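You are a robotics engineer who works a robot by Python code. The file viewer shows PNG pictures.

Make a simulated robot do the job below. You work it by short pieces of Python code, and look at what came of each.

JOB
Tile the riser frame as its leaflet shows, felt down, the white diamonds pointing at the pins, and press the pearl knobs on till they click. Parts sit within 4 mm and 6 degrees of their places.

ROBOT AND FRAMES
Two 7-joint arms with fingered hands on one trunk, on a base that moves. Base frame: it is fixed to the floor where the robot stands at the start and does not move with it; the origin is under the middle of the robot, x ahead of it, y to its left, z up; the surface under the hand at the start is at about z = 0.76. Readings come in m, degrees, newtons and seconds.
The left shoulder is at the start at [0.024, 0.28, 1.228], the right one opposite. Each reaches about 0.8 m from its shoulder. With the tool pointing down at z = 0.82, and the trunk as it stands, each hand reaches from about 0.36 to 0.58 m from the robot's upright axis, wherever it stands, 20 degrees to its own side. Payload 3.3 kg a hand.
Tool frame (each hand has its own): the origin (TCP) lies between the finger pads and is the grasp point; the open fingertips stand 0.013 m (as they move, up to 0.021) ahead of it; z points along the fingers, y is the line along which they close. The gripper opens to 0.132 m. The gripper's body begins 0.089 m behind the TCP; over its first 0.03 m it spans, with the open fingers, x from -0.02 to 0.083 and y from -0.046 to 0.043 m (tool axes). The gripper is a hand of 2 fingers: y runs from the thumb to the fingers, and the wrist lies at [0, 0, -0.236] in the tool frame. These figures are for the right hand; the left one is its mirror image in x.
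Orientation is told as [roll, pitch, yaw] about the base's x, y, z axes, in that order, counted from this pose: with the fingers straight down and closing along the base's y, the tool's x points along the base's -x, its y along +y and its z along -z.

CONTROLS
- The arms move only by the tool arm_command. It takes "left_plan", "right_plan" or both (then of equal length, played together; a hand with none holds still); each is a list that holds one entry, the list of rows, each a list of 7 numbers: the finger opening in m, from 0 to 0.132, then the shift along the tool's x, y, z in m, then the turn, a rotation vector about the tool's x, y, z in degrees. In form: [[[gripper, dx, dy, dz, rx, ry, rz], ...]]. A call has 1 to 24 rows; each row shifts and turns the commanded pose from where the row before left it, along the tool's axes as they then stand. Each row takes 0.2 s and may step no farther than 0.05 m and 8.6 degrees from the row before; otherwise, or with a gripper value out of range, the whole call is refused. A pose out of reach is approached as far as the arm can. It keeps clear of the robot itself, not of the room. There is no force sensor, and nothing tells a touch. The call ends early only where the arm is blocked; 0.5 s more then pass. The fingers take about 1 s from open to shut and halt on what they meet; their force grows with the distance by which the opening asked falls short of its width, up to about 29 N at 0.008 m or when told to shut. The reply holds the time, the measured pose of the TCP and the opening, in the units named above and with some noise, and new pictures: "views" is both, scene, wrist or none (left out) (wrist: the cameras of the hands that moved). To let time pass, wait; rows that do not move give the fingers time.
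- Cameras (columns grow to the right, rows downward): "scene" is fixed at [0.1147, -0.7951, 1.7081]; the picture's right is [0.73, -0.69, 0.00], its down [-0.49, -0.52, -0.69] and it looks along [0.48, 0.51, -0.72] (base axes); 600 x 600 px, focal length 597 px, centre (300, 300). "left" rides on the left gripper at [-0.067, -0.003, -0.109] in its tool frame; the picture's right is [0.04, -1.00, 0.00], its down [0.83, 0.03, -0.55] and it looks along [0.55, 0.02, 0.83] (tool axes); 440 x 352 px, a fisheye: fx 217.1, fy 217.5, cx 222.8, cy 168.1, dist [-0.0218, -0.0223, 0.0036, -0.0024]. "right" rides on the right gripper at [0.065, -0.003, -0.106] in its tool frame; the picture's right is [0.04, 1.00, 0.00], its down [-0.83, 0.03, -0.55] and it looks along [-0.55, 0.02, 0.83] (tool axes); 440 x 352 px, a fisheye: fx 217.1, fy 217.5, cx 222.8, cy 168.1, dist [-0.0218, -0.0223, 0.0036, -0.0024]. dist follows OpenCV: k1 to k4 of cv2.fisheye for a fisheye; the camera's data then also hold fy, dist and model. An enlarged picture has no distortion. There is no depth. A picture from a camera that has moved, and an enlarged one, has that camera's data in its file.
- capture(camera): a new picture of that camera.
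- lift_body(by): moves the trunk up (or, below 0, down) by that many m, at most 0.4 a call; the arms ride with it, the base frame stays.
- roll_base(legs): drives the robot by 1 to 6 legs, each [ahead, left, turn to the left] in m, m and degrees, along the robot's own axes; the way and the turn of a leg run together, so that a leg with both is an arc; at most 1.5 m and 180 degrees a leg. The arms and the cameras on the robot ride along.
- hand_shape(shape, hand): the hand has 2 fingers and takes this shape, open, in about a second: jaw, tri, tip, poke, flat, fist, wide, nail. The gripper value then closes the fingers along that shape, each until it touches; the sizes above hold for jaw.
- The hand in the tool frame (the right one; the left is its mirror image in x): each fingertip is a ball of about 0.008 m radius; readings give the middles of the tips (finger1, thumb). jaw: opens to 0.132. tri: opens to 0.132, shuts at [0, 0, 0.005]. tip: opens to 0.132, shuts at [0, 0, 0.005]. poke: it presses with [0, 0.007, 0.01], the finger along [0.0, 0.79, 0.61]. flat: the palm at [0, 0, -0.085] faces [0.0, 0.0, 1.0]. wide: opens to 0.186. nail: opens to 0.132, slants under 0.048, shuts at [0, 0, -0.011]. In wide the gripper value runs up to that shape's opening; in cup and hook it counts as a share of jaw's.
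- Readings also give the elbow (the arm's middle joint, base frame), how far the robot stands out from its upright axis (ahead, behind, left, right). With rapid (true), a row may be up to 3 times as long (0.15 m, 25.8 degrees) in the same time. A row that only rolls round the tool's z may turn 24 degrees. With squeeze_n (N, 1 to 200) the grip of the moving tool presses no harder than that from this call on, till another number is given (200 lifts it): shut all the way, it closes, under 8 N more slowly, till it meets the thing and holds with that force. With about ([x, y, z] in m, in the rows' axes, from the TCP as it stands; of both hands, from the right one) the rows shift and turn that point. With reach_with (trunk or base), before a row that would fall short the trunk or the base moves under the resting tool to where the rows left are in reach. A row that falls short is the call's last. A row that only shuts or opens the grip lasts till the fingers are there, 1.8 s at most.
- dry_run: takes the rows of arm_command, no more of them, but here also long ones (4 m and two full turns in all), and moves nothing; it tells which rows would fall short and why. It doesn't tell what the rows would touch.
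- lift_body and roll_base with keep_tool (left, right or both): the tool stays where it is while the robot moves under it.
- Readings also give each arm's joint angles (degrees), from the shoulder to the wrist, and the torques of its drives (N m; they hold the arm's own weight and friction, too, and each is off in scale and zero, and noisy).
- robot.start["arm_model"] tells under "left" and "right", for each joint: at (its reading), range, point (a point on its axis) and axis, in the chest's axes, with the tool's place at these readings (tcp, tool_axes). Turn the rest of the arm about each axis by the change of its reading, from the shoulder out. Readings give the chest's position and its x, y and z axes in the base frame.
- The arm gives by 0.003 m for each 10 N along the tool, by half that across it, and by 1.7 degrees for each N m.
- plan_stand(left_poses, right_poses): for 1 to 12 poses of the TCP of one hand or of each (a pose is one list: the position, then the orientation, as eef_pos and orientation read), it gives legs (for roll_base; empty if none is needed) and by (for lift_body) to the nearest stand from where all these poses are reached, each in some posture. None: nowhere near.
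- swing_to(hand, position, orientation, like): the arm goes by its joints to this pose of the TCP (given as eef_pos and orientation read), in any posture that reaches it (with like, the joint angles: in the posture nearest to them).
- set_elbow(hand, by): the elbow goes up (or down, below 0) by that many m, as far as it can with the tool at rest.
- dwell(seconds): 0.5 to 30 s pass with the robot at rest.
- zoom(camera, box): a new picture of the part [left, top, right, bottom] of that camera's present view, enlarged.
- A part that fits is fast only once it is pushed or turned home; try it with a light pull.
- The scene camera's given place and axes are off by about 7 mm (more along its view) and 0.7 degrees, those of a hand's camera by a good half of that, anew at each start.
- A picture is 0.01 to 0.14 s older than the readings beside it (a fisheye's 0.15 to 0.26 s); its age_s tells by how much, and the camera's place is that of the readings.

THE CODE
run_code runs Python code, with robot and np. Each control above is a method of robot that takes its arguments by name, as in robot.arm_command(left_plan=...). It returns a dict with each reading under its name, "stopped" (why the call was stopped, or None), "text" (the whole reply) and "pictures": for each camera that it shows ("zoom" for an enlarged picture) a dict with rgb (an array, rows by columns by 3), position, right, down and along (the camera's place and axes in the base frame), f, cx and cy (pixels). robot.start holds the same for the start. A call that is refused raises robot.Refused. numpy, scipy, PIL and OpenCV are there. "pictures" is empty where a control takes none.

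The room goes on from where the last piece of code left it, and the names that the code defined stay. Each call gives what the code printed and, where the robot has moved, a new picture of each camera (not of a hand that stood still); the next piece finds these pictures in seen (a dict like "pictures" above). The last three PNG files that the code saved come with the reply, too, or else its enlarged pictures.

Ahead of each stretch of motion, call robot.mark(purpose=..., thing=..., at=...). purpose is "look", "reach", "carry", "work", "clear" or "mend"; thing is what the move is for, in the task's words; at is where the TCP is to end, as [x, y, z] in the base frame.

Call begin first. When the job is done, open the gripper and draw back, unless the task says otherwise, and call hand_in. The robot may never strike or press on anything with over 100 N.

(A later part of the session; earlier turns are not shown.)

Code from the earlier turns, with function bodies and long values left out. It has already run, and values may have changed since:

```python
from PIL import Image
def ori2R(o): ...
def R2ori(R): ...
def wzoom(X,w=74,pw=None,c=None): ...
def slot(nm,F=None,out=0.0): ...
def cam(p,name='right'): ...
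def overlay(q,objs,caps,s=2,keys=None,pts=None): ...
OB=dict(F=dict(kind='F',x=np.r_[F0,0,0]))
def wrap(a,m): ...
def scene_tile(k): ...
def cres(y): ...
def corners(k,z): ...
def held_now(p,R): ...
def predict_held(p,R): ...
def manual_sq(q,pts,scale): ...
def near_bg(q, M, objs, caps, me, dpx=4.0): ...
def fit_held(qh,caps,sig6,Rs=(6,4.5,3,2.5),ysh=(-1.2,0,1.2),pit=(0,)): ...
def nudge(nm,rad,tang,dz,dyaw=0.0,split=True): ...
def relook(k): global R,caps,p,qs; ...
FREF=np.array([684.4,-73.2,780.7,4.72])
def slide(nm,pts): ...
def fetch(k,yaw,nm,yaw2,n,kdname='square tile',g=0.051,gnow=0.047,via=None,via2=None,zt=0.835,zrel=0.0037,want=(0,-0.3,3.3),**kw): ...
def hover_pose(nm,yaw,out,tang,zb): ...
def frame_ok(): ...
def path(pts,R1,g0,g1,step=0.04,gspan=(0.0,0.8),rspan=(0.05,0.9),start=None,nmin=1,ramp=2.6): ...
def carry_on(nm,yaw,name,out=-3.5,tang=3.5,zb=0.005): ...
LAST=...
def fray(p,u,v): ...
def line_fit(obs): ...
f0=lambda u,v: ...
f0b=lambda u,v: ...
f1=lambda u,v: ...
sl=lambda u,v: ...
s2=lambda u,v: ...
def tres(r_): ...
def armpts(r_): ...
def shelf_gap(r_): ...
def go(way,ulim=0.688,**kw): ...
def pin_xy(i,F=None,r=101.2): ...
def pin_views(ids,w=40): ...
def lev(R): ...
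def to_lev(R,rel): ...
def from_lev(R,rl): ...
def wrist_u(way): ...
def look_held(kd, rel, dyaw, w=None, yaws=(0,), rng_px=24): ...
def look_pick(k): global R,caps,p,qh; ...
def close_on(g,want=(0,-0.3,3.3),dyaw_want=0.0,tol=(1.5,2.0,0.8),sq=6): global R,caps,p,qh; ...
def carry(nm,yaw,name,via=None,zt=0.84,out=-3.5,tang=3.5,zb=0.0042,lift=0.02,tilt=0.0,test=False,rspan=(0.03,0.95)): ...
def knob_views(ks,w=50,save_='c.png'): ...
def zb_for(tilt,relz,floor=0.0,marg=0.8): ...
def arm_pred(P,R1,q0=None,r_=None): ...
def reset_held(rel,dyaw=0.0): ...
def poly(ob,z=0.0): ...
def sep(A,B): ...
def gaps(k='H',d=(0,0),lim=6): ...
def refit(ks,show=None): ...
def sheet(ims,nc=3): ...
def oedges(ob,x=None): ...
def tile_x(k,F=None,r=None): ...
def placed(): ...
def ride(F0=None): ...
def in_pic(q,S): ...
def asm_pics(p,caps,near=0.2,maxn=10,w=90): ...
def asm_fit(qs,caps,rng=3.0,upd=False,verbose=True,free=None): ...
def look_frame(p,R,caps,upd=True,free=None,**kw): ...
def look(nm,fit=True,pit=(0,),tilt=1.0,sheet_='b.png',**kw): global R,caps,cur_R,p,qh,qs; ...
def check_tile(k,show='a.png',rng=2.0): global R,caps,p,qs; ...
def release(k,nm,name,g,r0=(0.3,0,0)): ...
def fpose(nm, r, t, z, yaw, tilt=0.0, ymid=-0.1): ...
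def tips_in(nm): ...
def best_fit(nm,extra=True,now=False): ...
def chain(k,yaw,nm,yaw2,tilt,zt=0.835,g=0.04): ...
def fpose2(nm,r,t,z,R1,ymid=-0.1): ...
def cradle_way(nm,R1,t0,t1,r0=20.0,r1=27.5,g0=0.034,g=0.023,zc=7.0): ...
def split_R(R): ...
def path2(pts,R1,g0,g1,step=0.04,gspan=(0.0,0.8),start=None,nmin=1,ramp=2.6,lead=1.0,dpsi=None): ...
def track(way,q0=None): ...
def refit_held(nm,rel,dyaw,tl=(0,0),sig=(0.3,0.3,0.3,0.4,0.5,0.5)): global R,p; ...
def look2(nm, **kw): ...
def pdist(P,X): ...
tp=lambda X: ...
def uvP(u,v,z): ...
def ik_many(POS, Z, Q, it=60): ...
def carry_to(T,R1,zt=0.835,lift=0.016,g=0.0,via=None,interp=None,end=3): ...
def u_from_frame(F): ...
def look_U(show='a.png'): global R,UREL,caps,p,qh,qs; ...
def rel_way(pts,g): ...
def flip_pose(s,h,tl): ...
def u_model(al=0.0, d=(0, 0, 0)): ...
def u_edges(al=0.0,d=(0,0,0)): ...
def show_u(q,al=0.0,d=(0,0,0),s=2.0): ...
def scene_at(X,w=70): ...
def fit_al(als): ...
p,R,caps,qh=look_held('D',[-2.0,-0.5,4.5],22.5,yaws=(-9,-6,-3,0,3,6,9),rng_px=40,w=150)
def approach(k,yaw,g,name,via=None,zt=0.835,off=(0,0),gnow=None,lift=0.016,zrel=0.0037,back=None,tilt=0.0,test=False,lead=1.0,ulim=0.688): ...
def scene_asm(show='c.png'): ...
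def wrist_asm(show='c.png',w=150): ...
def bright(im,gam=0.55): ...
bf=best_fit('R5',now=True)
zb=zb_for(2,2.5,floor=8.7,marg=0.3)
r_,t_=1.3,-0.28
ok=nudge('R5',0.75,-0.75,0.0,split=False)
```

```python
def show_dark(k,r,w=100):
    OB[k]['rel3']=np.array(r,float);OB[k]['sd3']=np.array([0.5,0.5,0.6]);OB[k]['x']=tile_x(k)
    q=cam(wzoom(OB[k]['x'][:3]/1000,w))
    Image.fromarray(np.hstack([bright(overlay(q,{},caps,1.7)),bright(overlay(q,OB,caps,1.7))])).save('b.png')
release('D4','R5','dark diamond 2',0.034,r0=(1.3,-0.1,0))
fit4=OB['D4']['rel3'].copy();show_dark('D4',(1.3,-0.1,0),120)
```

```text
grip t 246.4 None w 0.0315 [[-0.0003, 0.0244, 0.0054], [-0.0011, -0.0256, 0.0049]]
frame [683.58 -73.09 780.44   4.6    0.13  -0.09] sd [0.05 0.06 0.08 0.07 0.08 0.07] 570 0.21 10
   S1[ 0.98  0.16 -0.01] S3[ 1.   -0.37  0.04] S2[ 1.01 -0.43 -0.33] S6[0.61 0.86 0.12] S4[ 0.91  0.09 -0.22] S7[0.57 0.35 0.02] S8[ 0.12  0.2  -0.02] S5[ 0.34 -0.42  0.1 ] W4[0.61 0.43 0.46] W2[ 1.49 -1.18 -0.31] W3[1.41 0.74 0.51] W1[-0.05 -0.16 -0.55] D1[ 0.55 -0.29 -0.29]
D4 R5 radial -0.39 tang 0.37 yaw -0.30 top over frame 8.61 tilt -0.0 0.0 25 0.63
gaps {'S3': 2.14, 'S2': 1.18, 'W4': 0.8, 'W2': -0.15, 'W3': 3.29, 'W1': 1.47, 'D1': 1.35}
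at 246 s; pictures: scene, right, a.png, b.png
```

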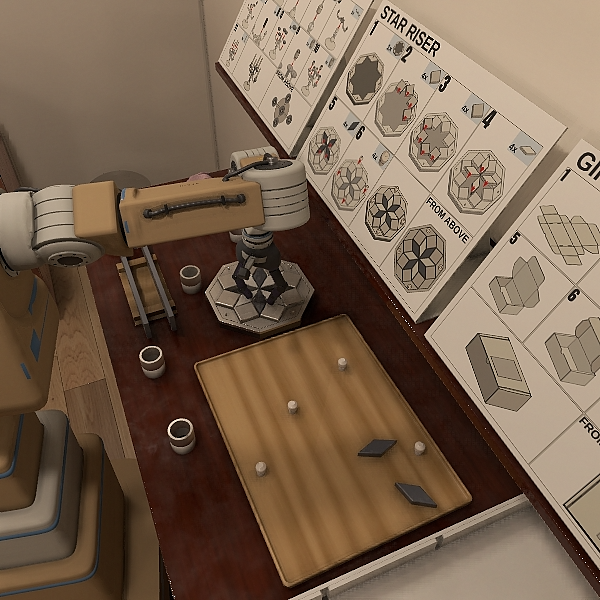

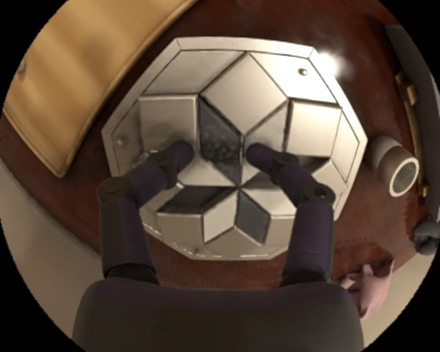

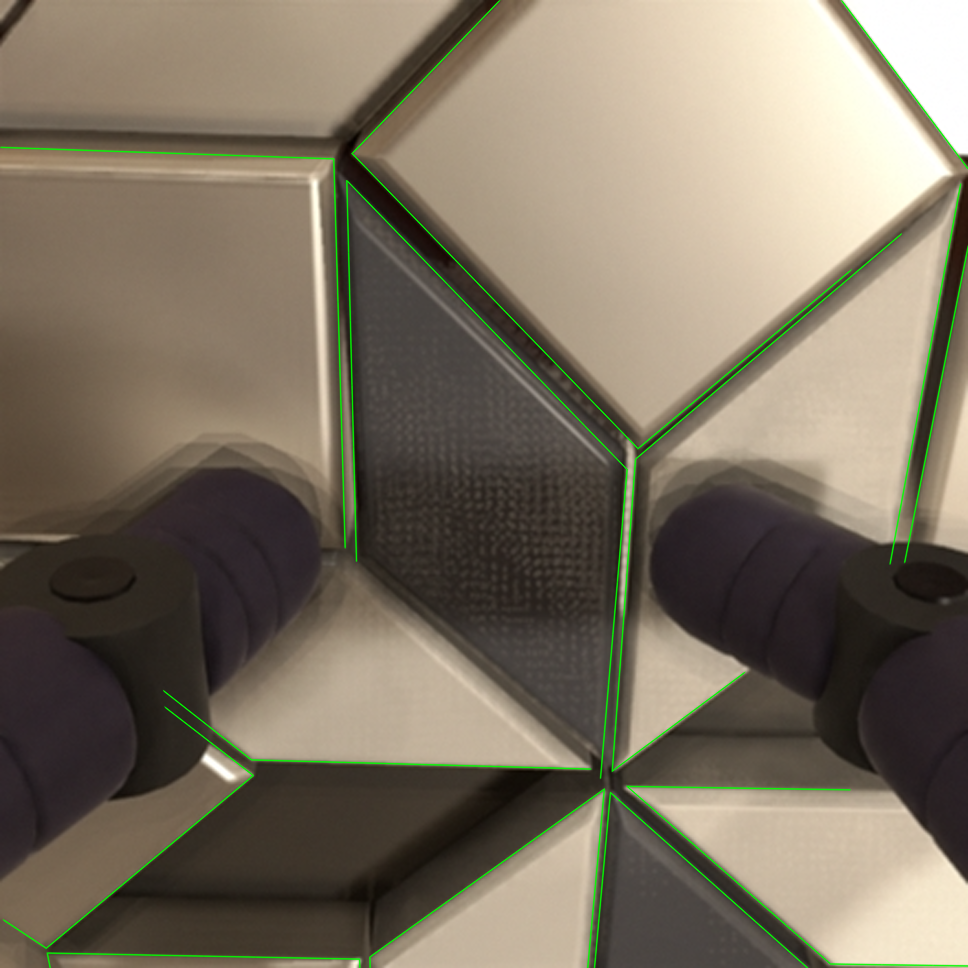

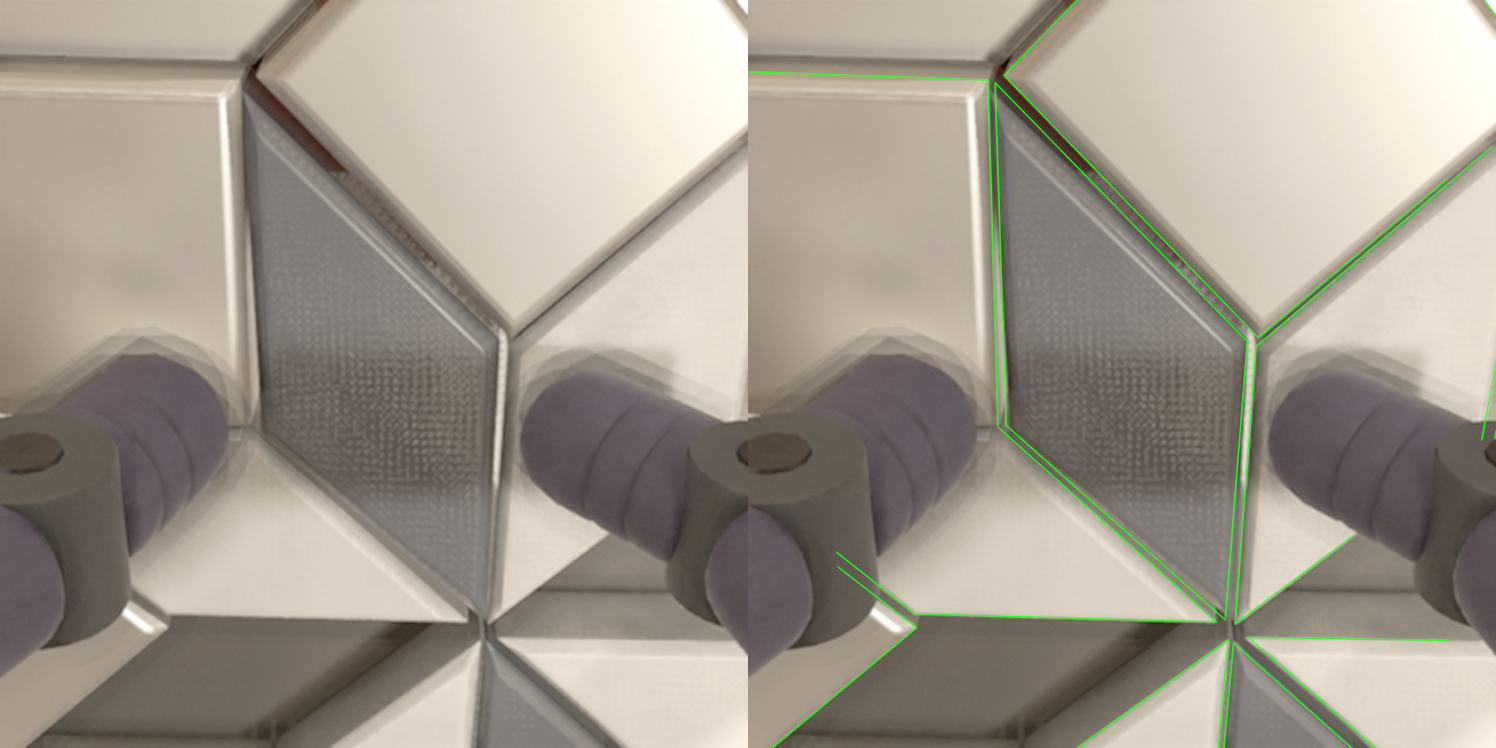

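```python
OB['D4']['rel3']=np.array([0.5,0.2,-0.2]);OB['D4']['x']=tile_x('D4')
print(scene_tile('D2'),scene_tile('D3'))
print(best_fit('R3'),best_fit('R7'))
for k,yw,nm,tls in (('D2',-0.4,'R7',(-11,-13,-15)),('D3',-51.9,'R3',(-18,-20,-22))):
  for tl in tls:
    print(k,tl);chain(k,yw,nm,-17.9,tl)
    way=approach(k,yw,0.039,'dark diamond 3',gnow=0.034,zrel=0.0027,off=(-0.3,0.5),tilt=tl,test=True,zt=0.838);q=track(way)
    c,ang=slot(nm,FREF);print(arm_pred(np.r_[c,0.83],ori2R([0,tl,-17.9]),LAST['right_joint angles'])[:2],arm_pred(np.r_[c,0.802],ori2R([0,tl,-17.9]),LAST['right_joint angles'])[:2])
```

```text
scene D2 shift [ 0.15 -0.24  0.09] 51 0.72
scene D3 shift [-0.01 -0.04 -0.01] 64 0.37
False True
(array([0.05, 0.34, 0.22]), {'S1': 1.01, 'S6': 1.01, 'W4': 1.01, 'W3': 1.01, 'W1': 1.66, 'D1': 2.11, 'D4': 1.95}) (array([-0.56, -0.35, -0.02]), {'S8': 0.74, 'S5': 1.31, 'W4': 1.54, 'W2': 1.81, 'W1': 0.74, 'D1': 1.93, 'D4': 1.29})
D2 -11
every row is in reach
18 0.68 every row is in reach
least shelf gaps [19. 16. 36. 47.] at rows [9 0 0 0] end [  74.1  133.1 -138.3   74.9  -19.4   22.9   12.9] [ 49.  23.  76. 161.]
(array([ 31.9,  92.1, -45.3, 102.7, -74.2, -12.5,  86.3]), array([36., 18., 37., 45.])) (array([ 30. ,  89.9, -48.3, 100.2, -69.3, -14.5,  84.7]), array([49., 12., 32., 42.]))
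D2 -13
every row is in reach
18 0.673 every row is in reach
least shelf gaps [25. 16. 36. 47.] at rows [9 0 0 0] end [  74.9  135.  -138.2   76.3  -18.1   21.4   11.9] [ 55.  32.  85. 169.]
(array([ 31.6,  92.3, -45.6, 104.9, -74. , -15.1,  88.3]), array([45., 25., 42., 45.])) (array([ 29.7,  90. , -48.6, 102.3, -69.1, -17.3,  86.6]), array([56., 18., 36., 42.]))
D2 -15
every row is in reach
18 0.666 every row is in reach
least shelf gaps [31. 16. 36. 47.] at rows [8 0 0 0] end [  75.8  136.9 -138.2   77.5  -16.9   20.    10.8] [ 62.  40.  93. 177.]
(array([ 31.4,  92.2, -45.9, 106.9, -74.1, -17.8,  90.3]), array([53., 32., 46., 45.])) (array([ 29.4,  90. , -48.9, 104.2, -69.1, -20.2,  88.4]), array([64., 25., 41., 42.]))
D3 -18
every row is in reach
20 0.679 every row is in reach
least shelf gaps [22. 16. 36. 47.] at rows [10  0  0  0] end [  81.2  132.8 -145.8   61.5  -20.1   17.3   57.2] [ 56.  26.  76. 159.]
(array([  93.7,   81.1, -108.6,  122. ,  -84. ,  -24.6,  117.4]), array([136., 115., 100.,  40.])) (array([ 58. ,  80. , -74.7, 118.1, -84. , -30. , 113.8]), array([143., 104.,  92.,  38.]))
D3 -20
every row is in reach
20 0.673 every row is in reach
least shelf gaps [28. 16. 36. 47.] at rows [9 0 0 0] end [  80.5  134.  -145.3   64.7  -18.6   13.5   57.6] [ 62.  33.  82. 164.]
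(array([  98.1,   79.4, -114.9,  123.4,  -84. ,  -26.6,  120.9]), array([144., 123., 106.,  41.])) (array([ 66.1,  79. , -84.9, 119.4, -84. , -32. , 117.2]), array([151., 113.,  97.,  38.]))
D3 -22
every row is in reach
20 0.667 every row is in reach
least shelf gaps [33. 16. 36. 47.] at rows [8 0 0 0] end [  79.9  135.1 -145.    67.5  -17.1    9.8   57.9] [ 69.  41.  88. 169.]
(array([ 101.4,   77.4, -120.3,  124.7,  -84. ,  -28.5,  124.5]), array([152., 132., 112.,  42.])) (array([ 73.6,  77.6, -94.6, 120.5, -84. , -33.9, 120.9]), array([159., 122., 103.,  39.]))
at 246 s; pictures: scene, 2359_zoom.png, 2361_zoom.png
```

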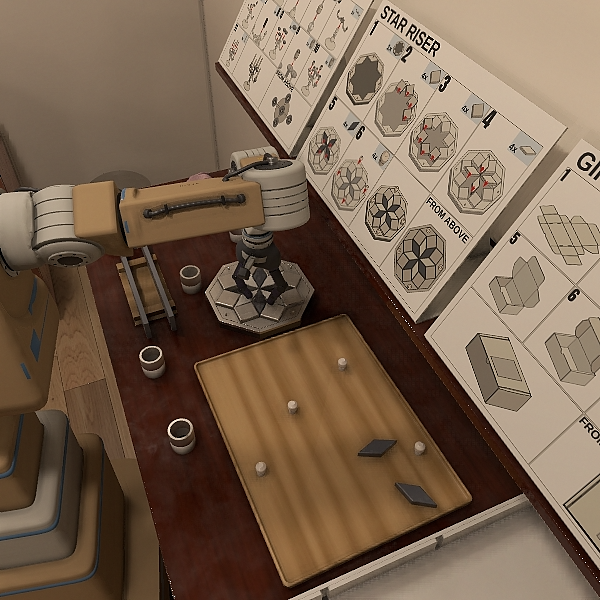

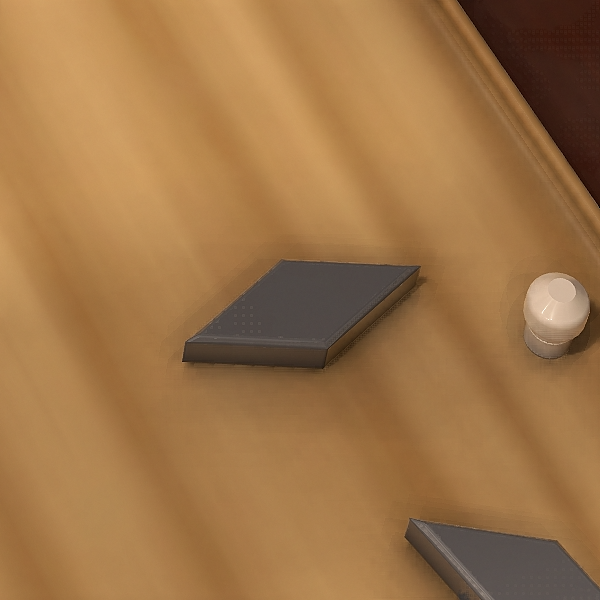

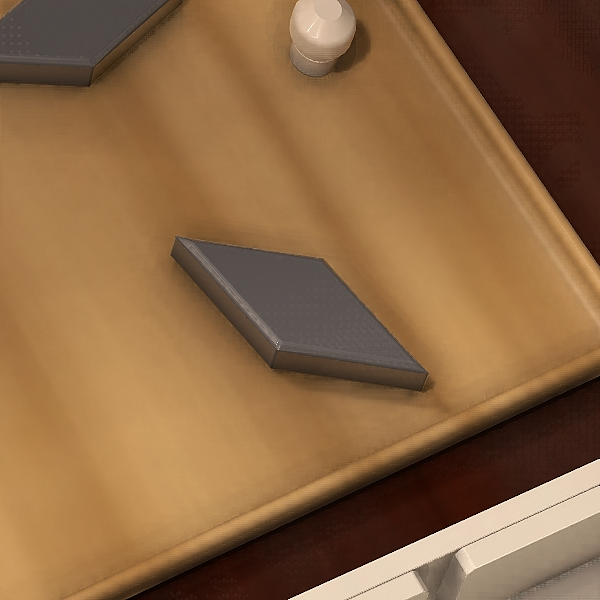

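```python
for k,yw,nm,tls in (('D2',-0.4,'R3',(-11,-12,-13)),('D3',-51.9,'R7',(-18,-19,-20))):
  for tl in tls:
    print(k,tl);chain(k,yw,nm,-17.9,tl)
    c,ang=slot(nm,FREF)
    for q0 in (LAST['right_joint angles'],[62,95,-85,110,-55,-20,80]):
        print([a for z in (0.825,0.802) for a in arm_pred(np.r_[c,z],ori2R([0,tl,-17.9]),q0)[:2]])
```

```text
D2 -11
every row is in reach
[array([ 60.3,  84.2, -70.4, 115.7, -84. , -18.3, 106.3]), array([108.,  84.,  79.,  39.]), array([ 36.6,  81.5, -48.6, 112.8, -83. , -22.3, 103.5]), array([114.,  75.,  73.,  38.])]
[array([ 70. ,  84.4, -81. , 115.9, -82.7, -17.9, 106.5]), array([108.,  84.,  79.,  39.]), array([ 67.1,  83.3, -83.5, 113.5, -77.4, -20.3, 104.7]), array([114.,  78.,  75.,  39.])]
D2 -12
every row is in reach
[array([ 64.5,  84. , -75.2, 116.6, -84. , -19.4, 107.7]), array([112.,  88.,  82.,  39.]), array([ 36.8,  81.2, -48.9, 113.6, -83.7, -23.6, 104.7]), array([118.,  79.,  75.,  38.])]
[array([ 70. ,  84.1, -81.3, 116.7, -83.2, -19.2, 107.8]), array([112.,  88.,  82.,  39.]), array([ 67.2,  83. , -83.8, 114.3, -77.9, -21.6, 105.9]), array([118.,  82.,  77.,  38.])]
D2 -13
every row is in reach
[array([ 68.7,  83.7, -80. , 117.5, -84. , -20.5, 109.1]), array([116.,  92.,  84.,  39.]), array([ 38.9,  81. , -51.4, 114.4, -84. , -24.8, 106.1]), array([122.,  83.,  78.,  38.])]
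[array([ 70.1,  83.7, -81.6, 117.5, -83.8, -20.4, 109.2]), array([116.,  92.,  84.,  39.]), array([ 67.2,  82.6, -84. , 115. , -78.5, -22.9, 107.2]), array([122.,  85.,  80.,  38.])]
D3 -18
every row is in reach
[array([ 30.8,  91.5, -46.8, 109.2, -73.8, -22.5,  93. ]), array([67., 41., 52., 44.]), array([ 29.1,  89.6, -49.3, 106.8, -69.5, -24.6,  91.2]), array([76., 35., 47., 42.])]
[array([ 65.6,  91.1, -80.8, 109. , -74.8, -23. ,  92.7]), array([67., 40., 51., 44.]), array([ 63.3,  89.7, -83.8, 106.8, -69.2, -24.5,  91.3]), array([76., 35., 47., 42.])]
D3 -19
every row is in reach
[array([ 30.7,  91.3, -47. , 110. , -74.1, -24. ,  94. ]), array([71., 44., 54., 44.]), array([ 29. ,  89.4, -49.5, 107.6, -69.7, -26.1,  92.1]), array([80., 38., 49., 42.])]
[array([ 65.5,  91. , -81. , 109.9, -75. , -24.4,  93.7]), array([71., 43., 53., 43.]), array([ 63.2,  89.5, -84. , 107.7, -69.3, -25.9,  92.2]), array([80., 39., 49., 42.])]
D3 -20
every row is in reach
[array([ 30.7,  91. , -47.1, 110.8, -74.5, -25.5,  95. ]), array([75., 47., 56., 43.]), array([ 29. ,  89.2, -49.6, 108.4, -70. , -27.6,  93. ]), array([84., 42., 51., 42.])]
[array([ 65.4,  90.8, -81.2, 110.7, -75.2, -25.7,  94.8]), array([75., 47., 56., 43.]), array([ 63. ,  89.3, -84.2, 108.4, -69.5, -27.4,  93.2]), array([84., 42., 51., 42.])]
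at 246 s; pictures: scene
```

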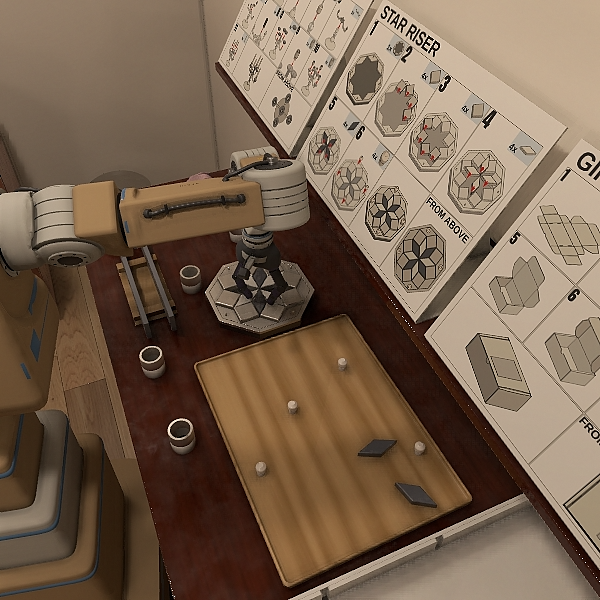

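```python
ok=approach('D2',-0.4,0.039,'dark diamond 3',gnow=0.034,zrel=0.0028,off=(-0.3,0.5),tilt=-11.5,zt=0.838)
print(ok)
if ok: look_pick('D2')
```

```text
t 250.1 stop None meas-cmd mm [ 0.3 -1.1  0.6] deg [ 0.09 -0.08 -0.08] w 0.0358 tips [[0.0001, 0.0271, 0.0056], [-0.0001, -0.0272, 0.0052]] q [69.0, 130.8, -142.7, 76.8, -9.2, 23.6, 19.5]
   torque left over [-0.5 -0.5 -0.1  0.2 -0.1 -0.1] shelf gap mm [ 49.  31.  80. 155.]
True
held [ 588.74 -502.24  779.54  -23.1    -0.23    0.  ] sd [0.24 0.05 0.32 0.16 0.36 0.39] 48 0.18 in hand [ 1.63 -0.67  3.3 ] -22.6
at 250 s; pictures: scene, right, a.png
```

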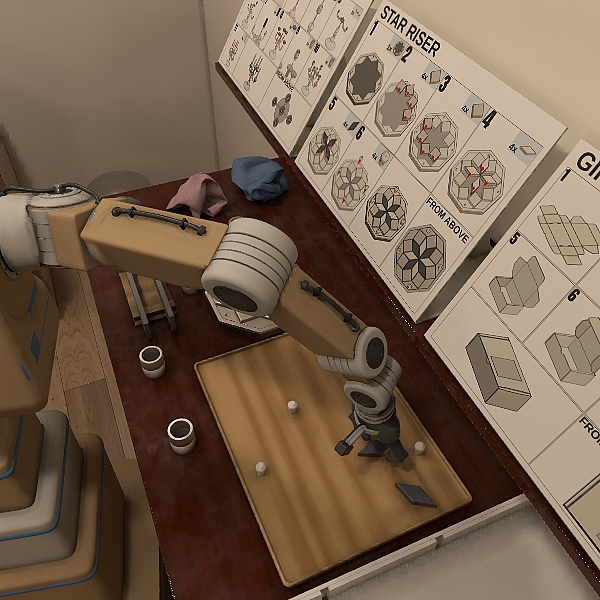

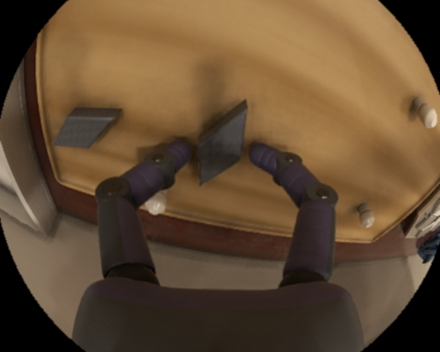

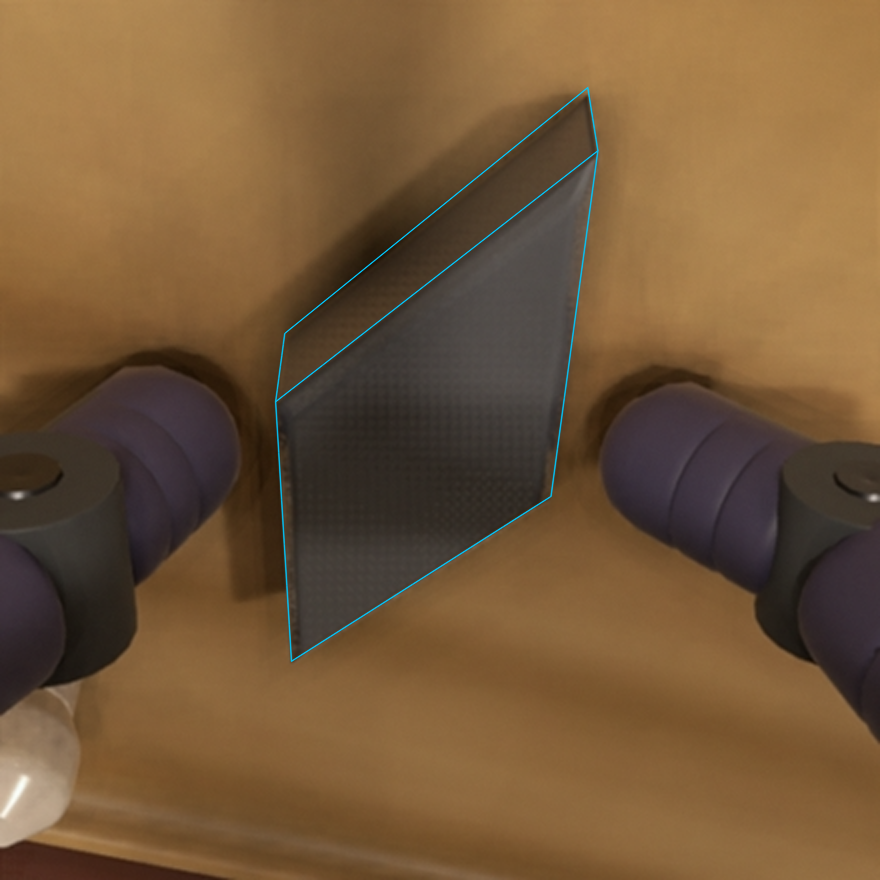

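```python
ok=close_on(0.039,want=(0.3,-0.3,3.4),dyaw_want=-22.5,tol=(1.2,2.0,0.8))
print(ok)
bf=best_fit('R3');print(bf)
way=carry('R3',-17.9,'dark diamond 3 to the riser frame',out=bf[0][0],tang=bf[0][1],tilt=-11.5,zb=0.0138,zt=0.833,test=True);track(way)
print(np.array([w[1] for w in way]).round(3))
```

```text
t 250.5 stop None meas-cmd mm [ 0.7 -1.1  0.3] deg [0.06 0.06 0.19] w 0.0358 tips [[0.0001, 0.0271, 0.0056], [-0.0001, -0.0272, 0.0052]] q [69.0, 130.9, -142.7, 76.8, -9.2, 23.7, 19.4]
   torque left over [ 0.   0.2 -0.3  0.   0.  -0. ] shelf gap mm [ 49.  31.  80. 156.]
grip t 251.8 None w 0.0254 [[-0.0003, 0.0192, 0.0047], [0.0001, -0.0197, 0.0047]]
held [ 587.54 -502.97  779.23  -22.85    0.33    0.14] sd [0.3  0.08 0.43 0.18 0.37 0.44] 38 0.3 in hand [ 0.82 -0.79  3.31] -22.44
True
(array([0.05, 0.34, 0.22]), {'S1': 1.01, 'S6': 1.01, 'W4': 1.01, 'W3': 1.01, 'W1': 1.66, 'D1': 2.11, 'D4': 1.95})
19 [0.677 0.677 0.675 0.669 0.661 0.652 0.644 0.636 0.627 0.619 0.611 0.603 0.595 0.589 0.586 0.586 0.586 0.586 0.586] every row is in reach
right fingertips at the last pose, as now bent (base frame): [[0.662, -0.028, 0.806], [0.649, -0.067, 0.806]]
least shelf gaps [31. 29. 78. 39.] at rows [ 2  0 16 15] end [ 62.9  82.8 -76.7 113.9 -80.7 -20.4 105.7] [114.  82.  78.  39.]
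[[ 0.588 -0.501  0.79 ]
 [ 0.588 -0.501  0.803]
 [ 0.59  -0.491  0.812]
 [ 0.594 -0.463  0.823]
 [ 0.6   -0.422  0.827]
 [ 0.606 -0.381  0.83 ]
 [ 0.612 -0.34   0.832]
 [ 0.618 -0.298  0.833]
 [ 0.624 -0.257  0.833]
 [ 0.63  -0.215  0.833]
 [ 0.636 -0.174  0.833]
 [ 0.642 -0.132  0.833]
 [ 0.648 -0.091  0.833]
 [ 0.653 -0.061  0.83 ]
 [ 0.655 -0.048  0.826]
 [ 0.655 -0.048  0.817]
 [ 0.655 -0.048  0.811]
 [ 0.655 -0.048  0.811]
 [ 0.655 -0.048  0.811]]
at 252 s; pictures: scene, right, b.png
```

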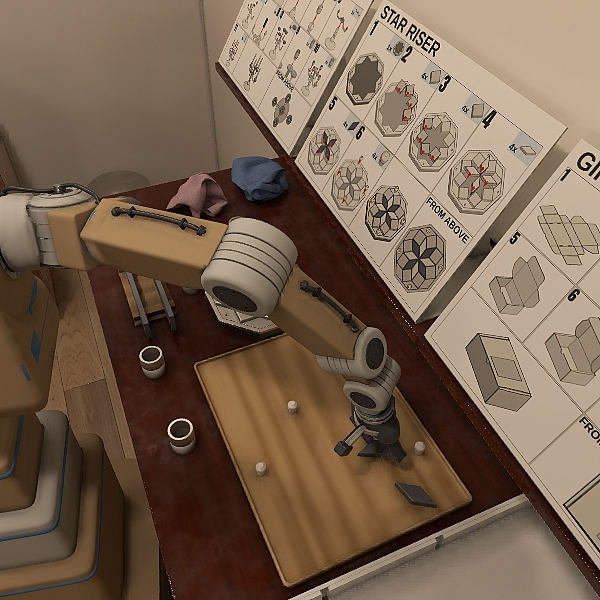

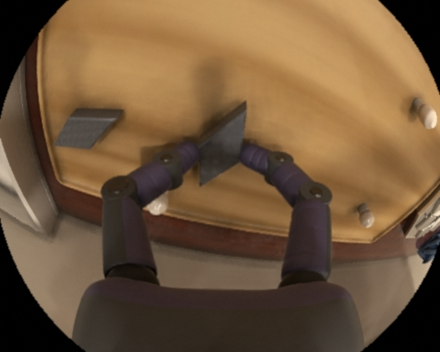

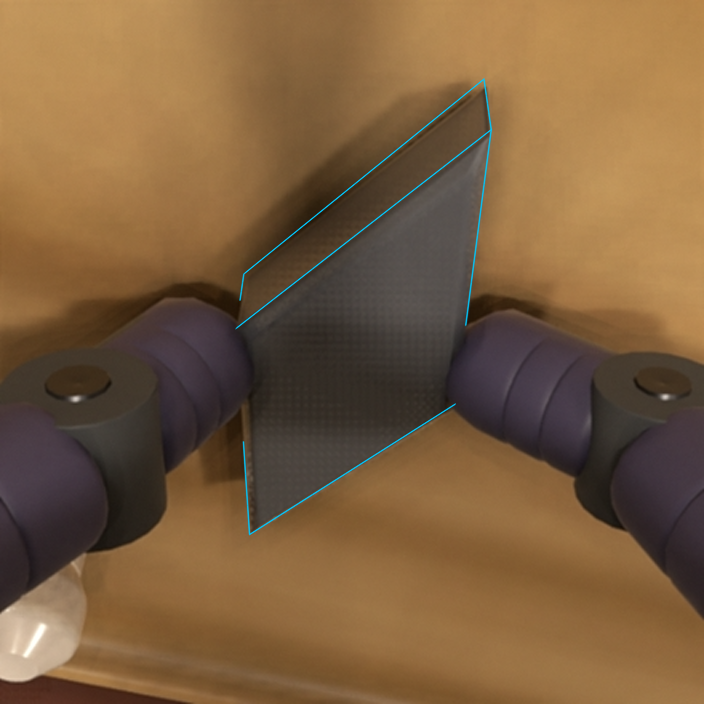

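```python
ok=carry('R3',-17.9,'dark diamond 3 to the riser frame',out=bf[0][0],tang=bf[0][1],tilt=-11.5,zb=0.0138,zt=0.833)
print(ok)
if ok: look('R3',pit=(-2,0,2))
```

```text
t 256.5 stop None meas-cmd mm [ 1.1  2.3 -0.8] deg [-0.04 -0.03  0.09] w 0.0253 tips [[-0.0003, 0.0192, 0.0047], [0.0001, -0.0197, 0.0047]] q [66.7, 83.4, -80.4, 115.5, -80.7, -20.2, 106.9]
   torque left over [-0.2  0.3  0.4 -0.2  0.   0.1] shelf gap mm [116.  86.  81.  40.]
True
frame [684.72 -72.56 781.16   4.83   0.08   0.11] sd [0.04 0.05 0.06 0.06 0.06 0.04] 649 0.32 10
   S1[ 1.06 -0.41 -0.04] S3[ 0.73 -0.29  0.02] S2[ 1.27 -0.26 -0.22] S6[0.52 0.24 0.26] S4[ 0.98  0.3  -0.22] S7[ 0.24  0.55 -0.03] S8[-0.16  0.13 -0.01] S5[-0.01 -0.23  0.06] W4[ 0.22 -0.34  0.38] W3[1.22 0.46 0.53] W1[-0.1   0.02 -0.7 ] D1[ 0.47 -0.52 -0.03] D4[ 0.49  0.38 -0.07]
held [656.23 -46.32 805.75 -40.41   1.35   2.18] 41 42.9 0.34 in hand [ 0.18 -0.89  4.04] -22.6
R3 radial 0.41 tang -1.97 yaw -0.24 bottom over frame top 11.80
gaps {'S1': 2.98, 'S6': -1.11, 'W4': 2.26, 'W2': 5.02, 'W3': -0.83, 'W1': 2.1, 'D1': 1.83, 'D4': 3.94}
at 256 s; pictures: scene, right, a.png, b.png
```

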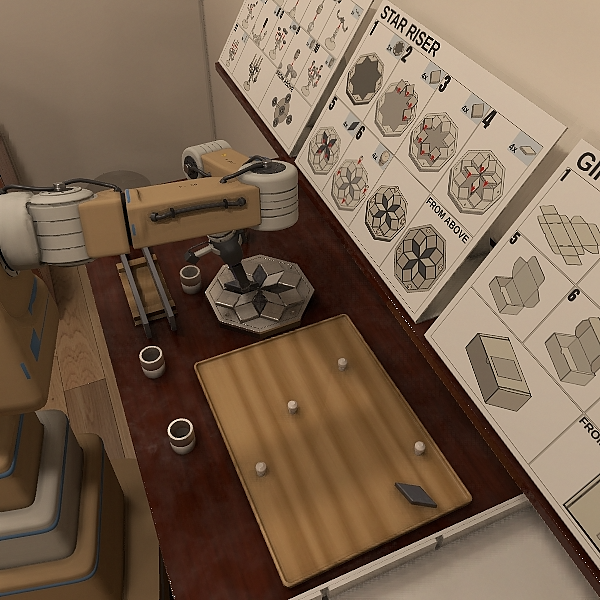

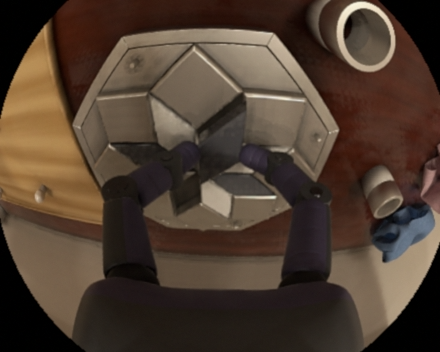

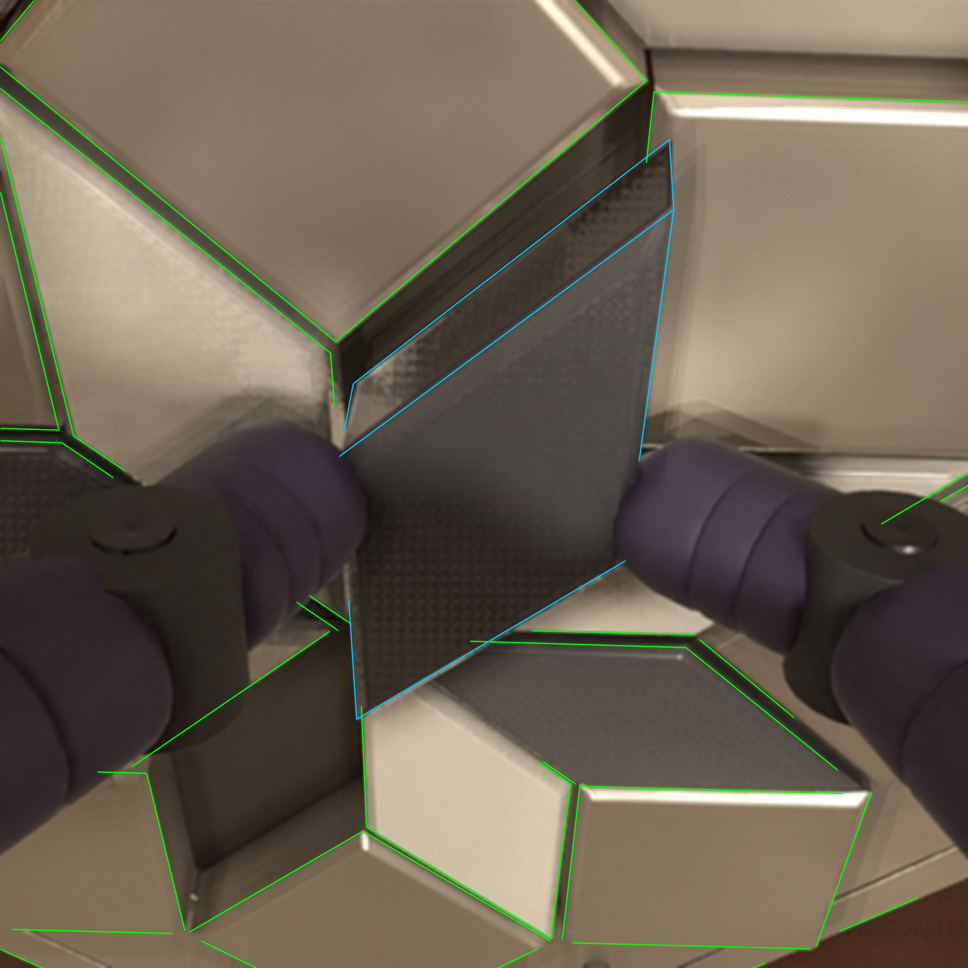

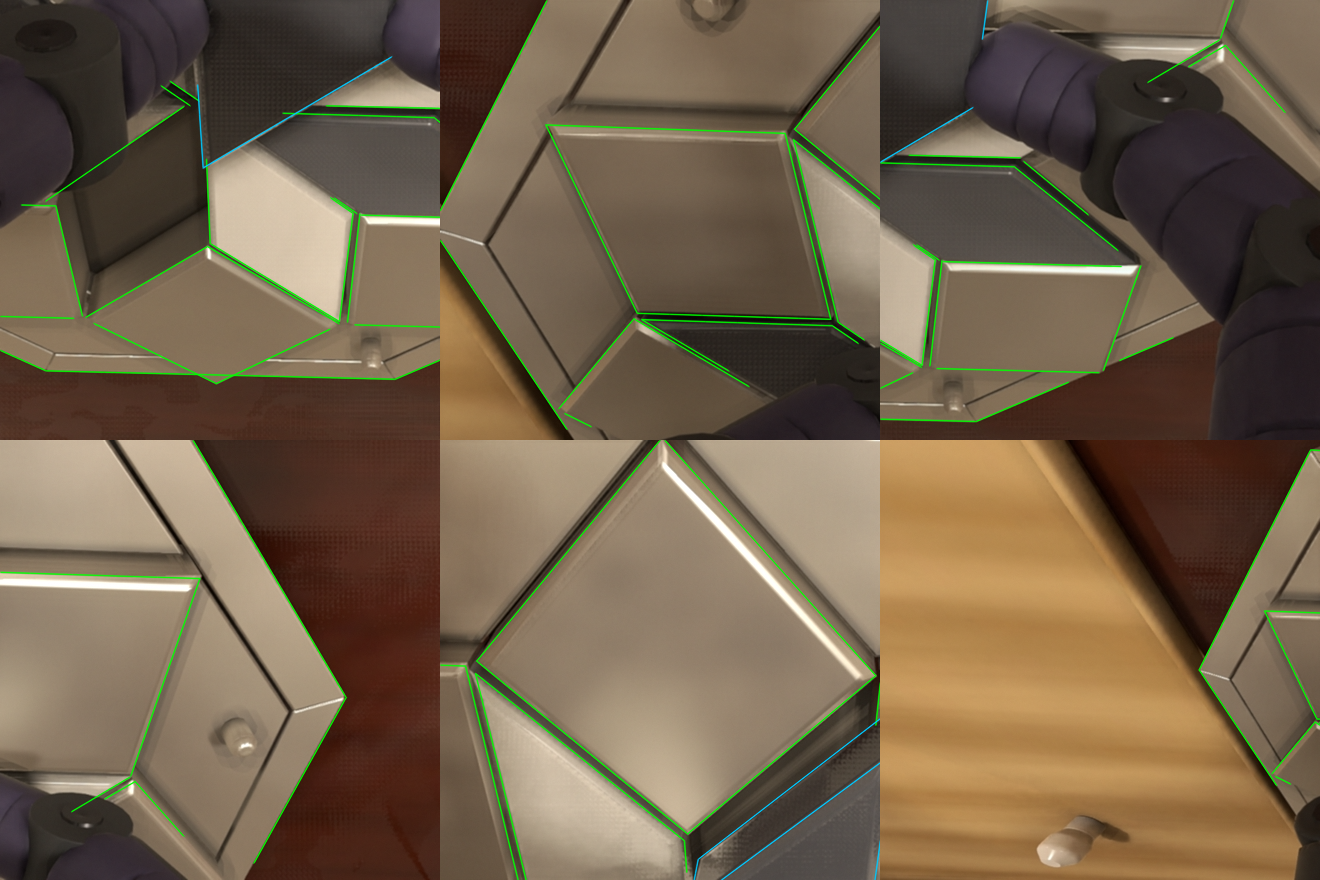

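```python
h=OB['H'];x_fit=h['x'].copy()
im1=bright(overlay(qh,{'H':h},caps,1.7))
h['x']=np.r_[p*1000+R@from_lev(R,np.array([0.82,-0.79,3.31])),R2ori(R)[2]-22.44,0,0]
im2=bright(overlay(qh,{'H':h},caps,1.7))
h['x']=x_fit
Image.fromarray(np.hstack([im1,im2])).save('a.png')
Image.fromarray(bright(overlay(qh,{},caps,2.4))).save('b.png')
```

```text
at 256 s; pictures: a.png, b.png
```

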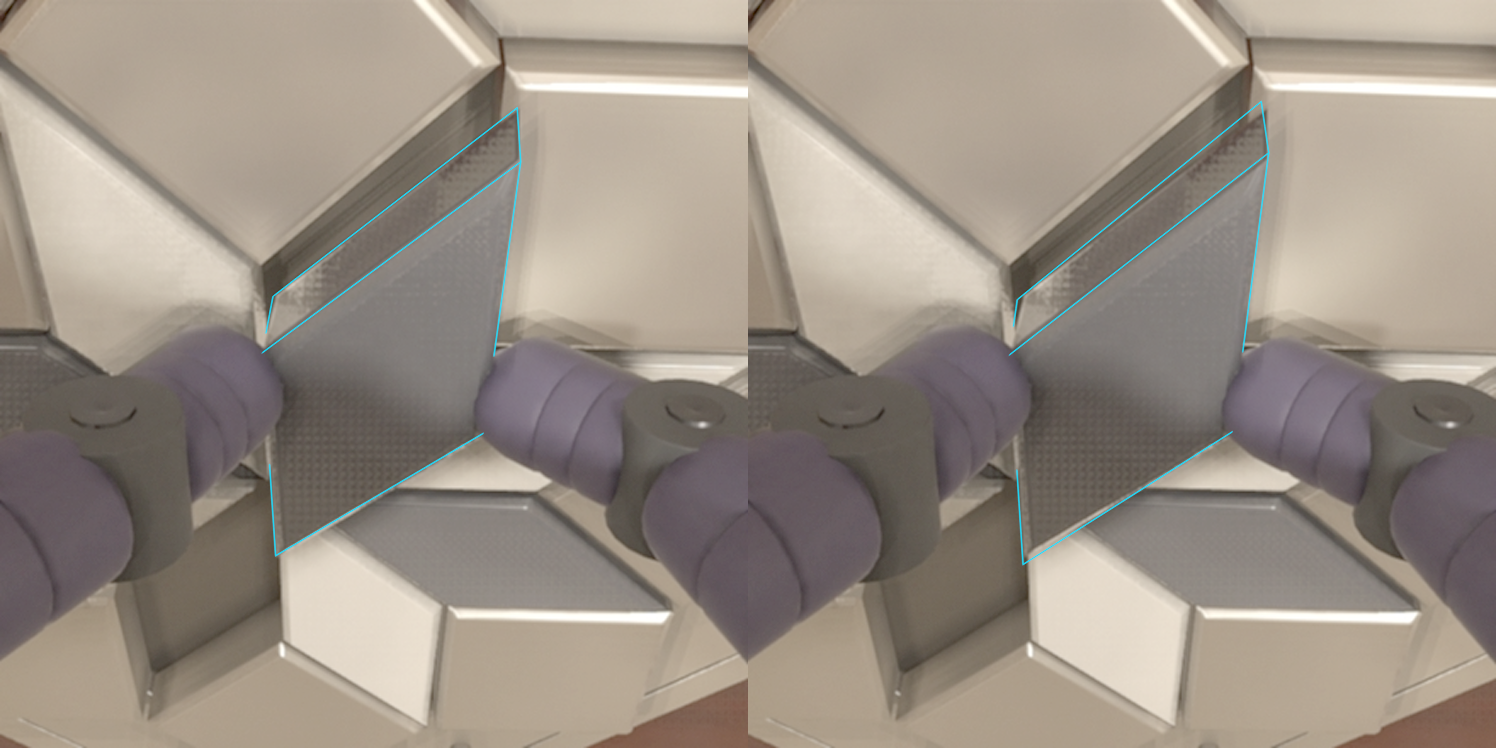

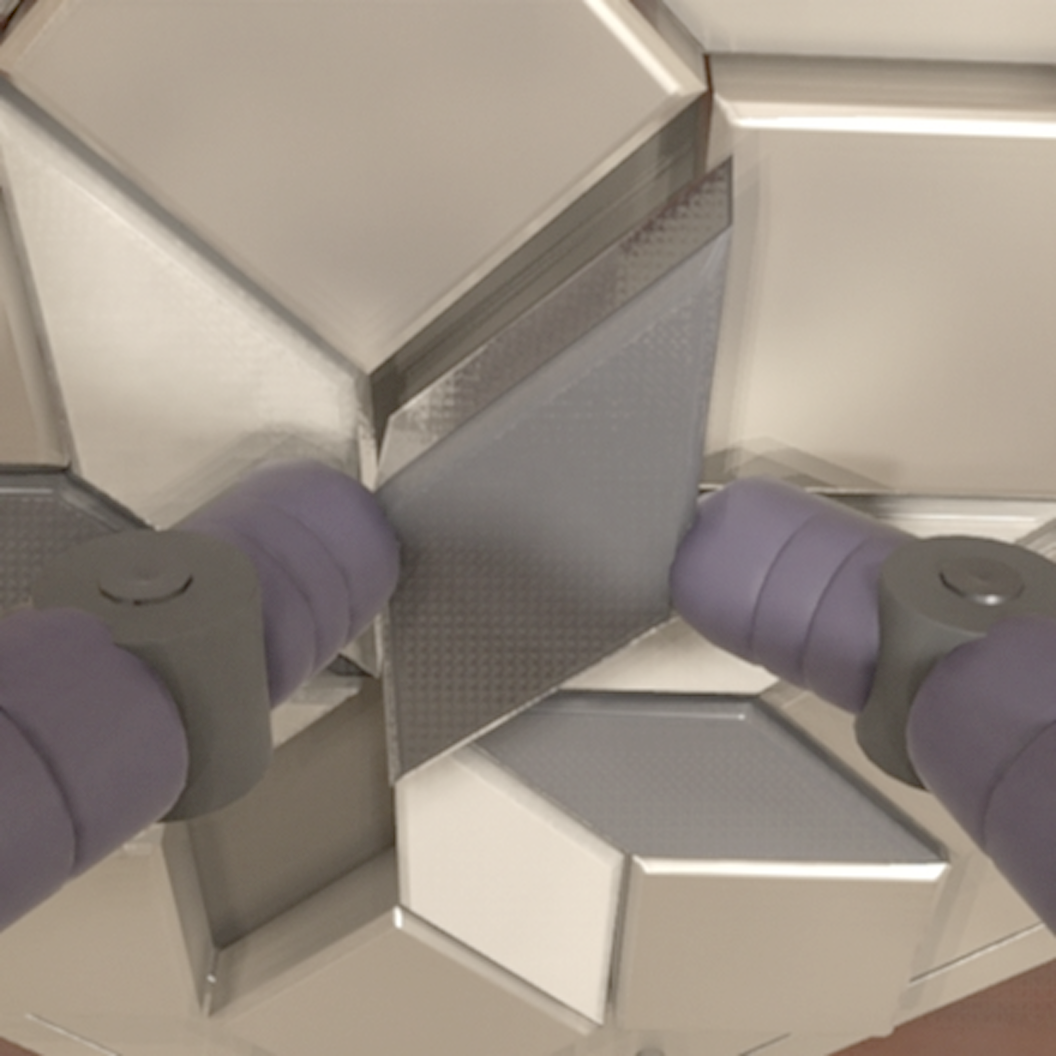

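```python
bfn=best_fit('R3',now=True);bf=best_fit('R3');print(bfn,bf)
r_,t_=(bfn[0][:2]+bf[0][:2])/2
robot.mark(purpose='carry',thing='dark diamond 3 to the riser frame',at=[0.655,-0.048,0.806])
ok=go(slide('R3',[(r_,t_-0.3,11.8),(r_,t_-0.3,9.4)]))
if ok: look2('R3')
```

```text
(array([ 0.45, -0.08,  0.38]), {'S1': 0.99, 'S6': 0.87, 'W4': 0.88, 'W3': 0.99, 'W1': 1.52, 'D1': 2.41}) (array([0.11, 0.19, 0.32]), {'S1': 0.99, 'S6': 0.98, 'W4': 0.98, 'W3': 0.99, 'W1': 1.54, 'D1': 2.01, 'D4': 2.13})
t 257.3 stop None meas-cmd mm [ 1.6  1.1 -0.3] deg [-0.12  0.09 -0.1 ] w 0.0253 tips [[-0.0003, 0.0192, 0.0047], [-0.0002, -0.0199, 0.0035]] q [66.3, 83.7, -80.6, 115.5, -80.1, -20.4, 106.6]
   torque left over [ 0.5 -0.1  0.4 -0.1 -0.1 -0. ] shelf gap mm [116.  85.  80.  39.]
frame [685.45 -72.74 781.15   4.72  -0.1    0.01] sd [0.04 0.05 0.07 0.06 0.06 0.05] 599 0.3 10
   S1[ 1.1  -0.48 -0.02] S3[ 0.69 -0.42  0.03] S2[ 1.23 -0.34 -0.23] S6[0.53 0.26 0.23] S4[ 1.07  0.28 -0.26] S7[ 0.23  0.55 -0.02] S8[-0.18  0.1  -0.03] S5[-0.03 -0.24  0.07] W4[ 0.21 -0.43  0.37] W3[1.23 0.46 0.52] W1[-0.1   0.05 -0.75] D1[ 0.55 -0.49  0.09] D4[0.9 0.5 0.3]
R3 radial 0.02 tang -0.16 yaw -0.08 bottom over frame top 9.59
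gaps {'S1': 1.45, 'S6': 0.83, 'W4': 0.43, 'W2': 3.27, 'W3': 0.72, 'W1': 1.49, 'D1': 2.18, 'D4': 2.53}
held [656.46 -47.66 803.53 -40.28   1.03   2.44] 31 0.2 in hand [ 0.02 -0.41  4.03] -22.56
R3 radial 0.11 tang -0.62 yaw -0.00 bottom over frame top 9.59
gaps {'S1': 1.83, 'S6': 0.42, 'W4': 0.94, 'W2': 3.78, 'W3': 0.33, 'W1': 1.27, 'D1': 2.07, 'D4': 3.03}
at 257 s; pictures: scene, a.png
```

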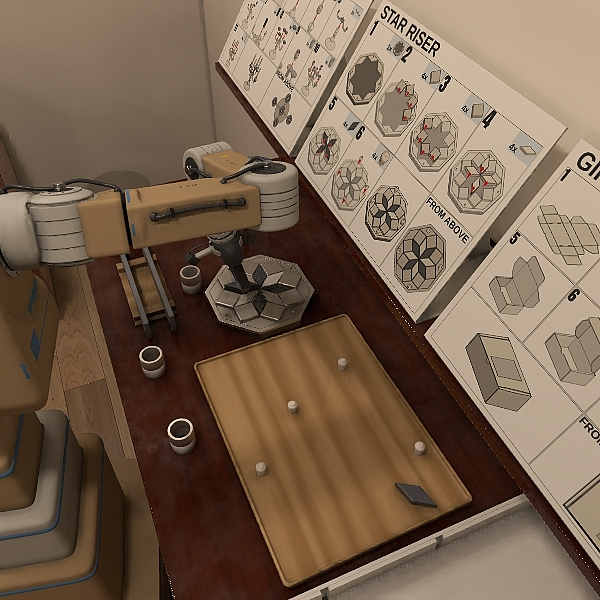

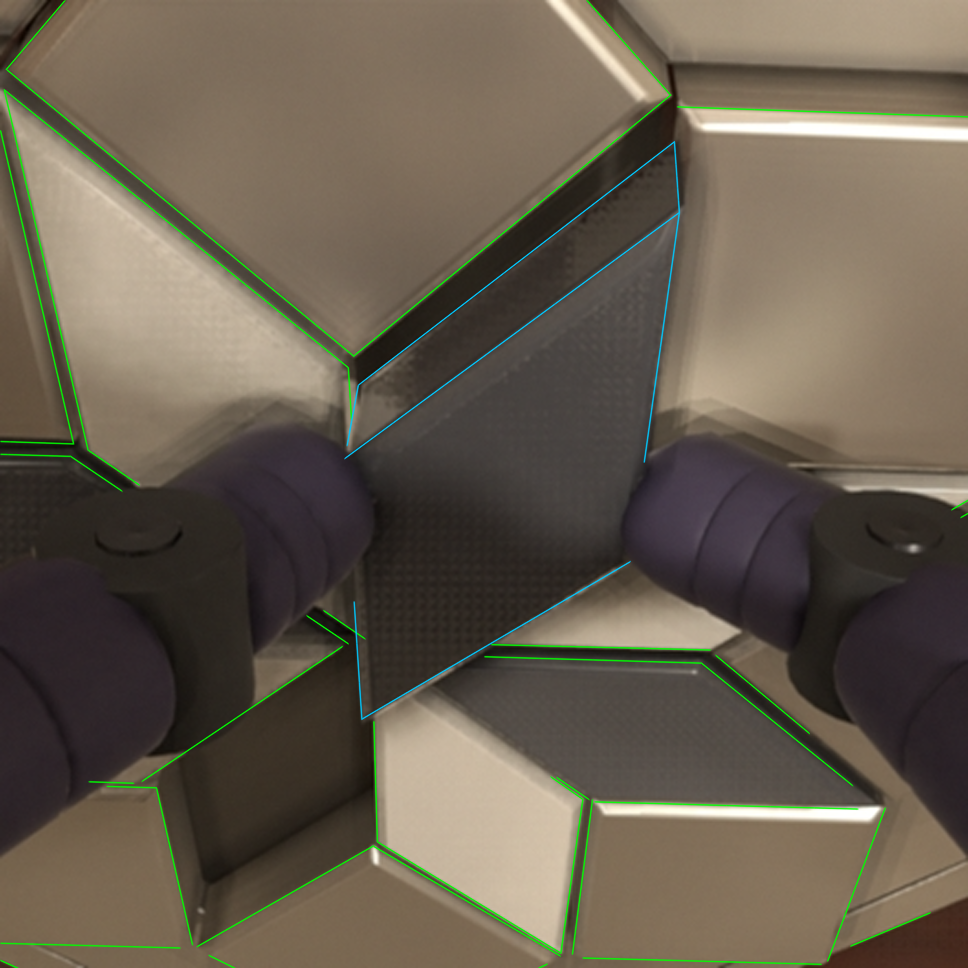

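```python
ok=nudge('R3',0.15,0.55,-1.9,split=False)
if ok: look2('R3')
```

```text
t 258.0 stop None meas-cmd mm [ 0.1 -1.2 -1.3] deg [-0.07  0.09 -0.08] w 0.0253 tips [[-0.0003, 0.0192, 0.0047], [-0.0002, -0.0199, 0.0035]] q [65.9, 83.7, -80.8, 115.6, -79.7, -20.7, 106.6]
   torque left over [ 0.4 -0.3  0.3 -0.1 -0.1  0. ] shelf gap mm [118.  85.  80.  39.]
frame [684.61 -74.36 780.08   4.71  -0.1   -0.03] sd [0.05 0.06 0.07 0.07 0.06 0.05] 707 0.33 10
   S1[ 1.03 -0.4  -0.01] S3[ 0.76 -0.56 -0.07] S2[ 1.17 -0.43 -0.25] S6[0.53 0.17 0.26] S7[ 0.24  0.59 -0.02] S8[-0.2   0.1  -0.01] S5[-0.1  -0.07  0.1 ] W4[ 0.22 -0.34  0.44] W2[ 1.37 -1.23 -0.36] W3[1.2  0.38 0.54] W1[-0.05  0.07 -0.79] D1[ 0.21 -0.39  0.14] D4[0.57 0.33 0.32]
R3 radial 0.26 tang 0.42 yaw 0.01 bottom over frame top 7.73
gaps {'S1': 0.82, 'S6': 1.38, 'W4': 0.09, 'W2': 2.84, 'W3': 1.41, 'W1': 2.12, 'D1': 2.4, 'D4': 1.89}
held [654.76 -49.67 800.55 -40.55   0.72   2.12] 34 0.43 in hand [ 0.19 -0.14  4.08] -22.82
R3 radial 0.44 tang 0.31 yaw -0.26 bottom over frame top 7.68
gaps {'S1': 0.84, 'S6': 1.03, 'W4': 0.09, 'W2': 2.83, 'W3': 1.34, 'W1': 2.26, 'D1': 2.59, 'D4': 2.02}
at 258 s; pictures: scene, a.png
```

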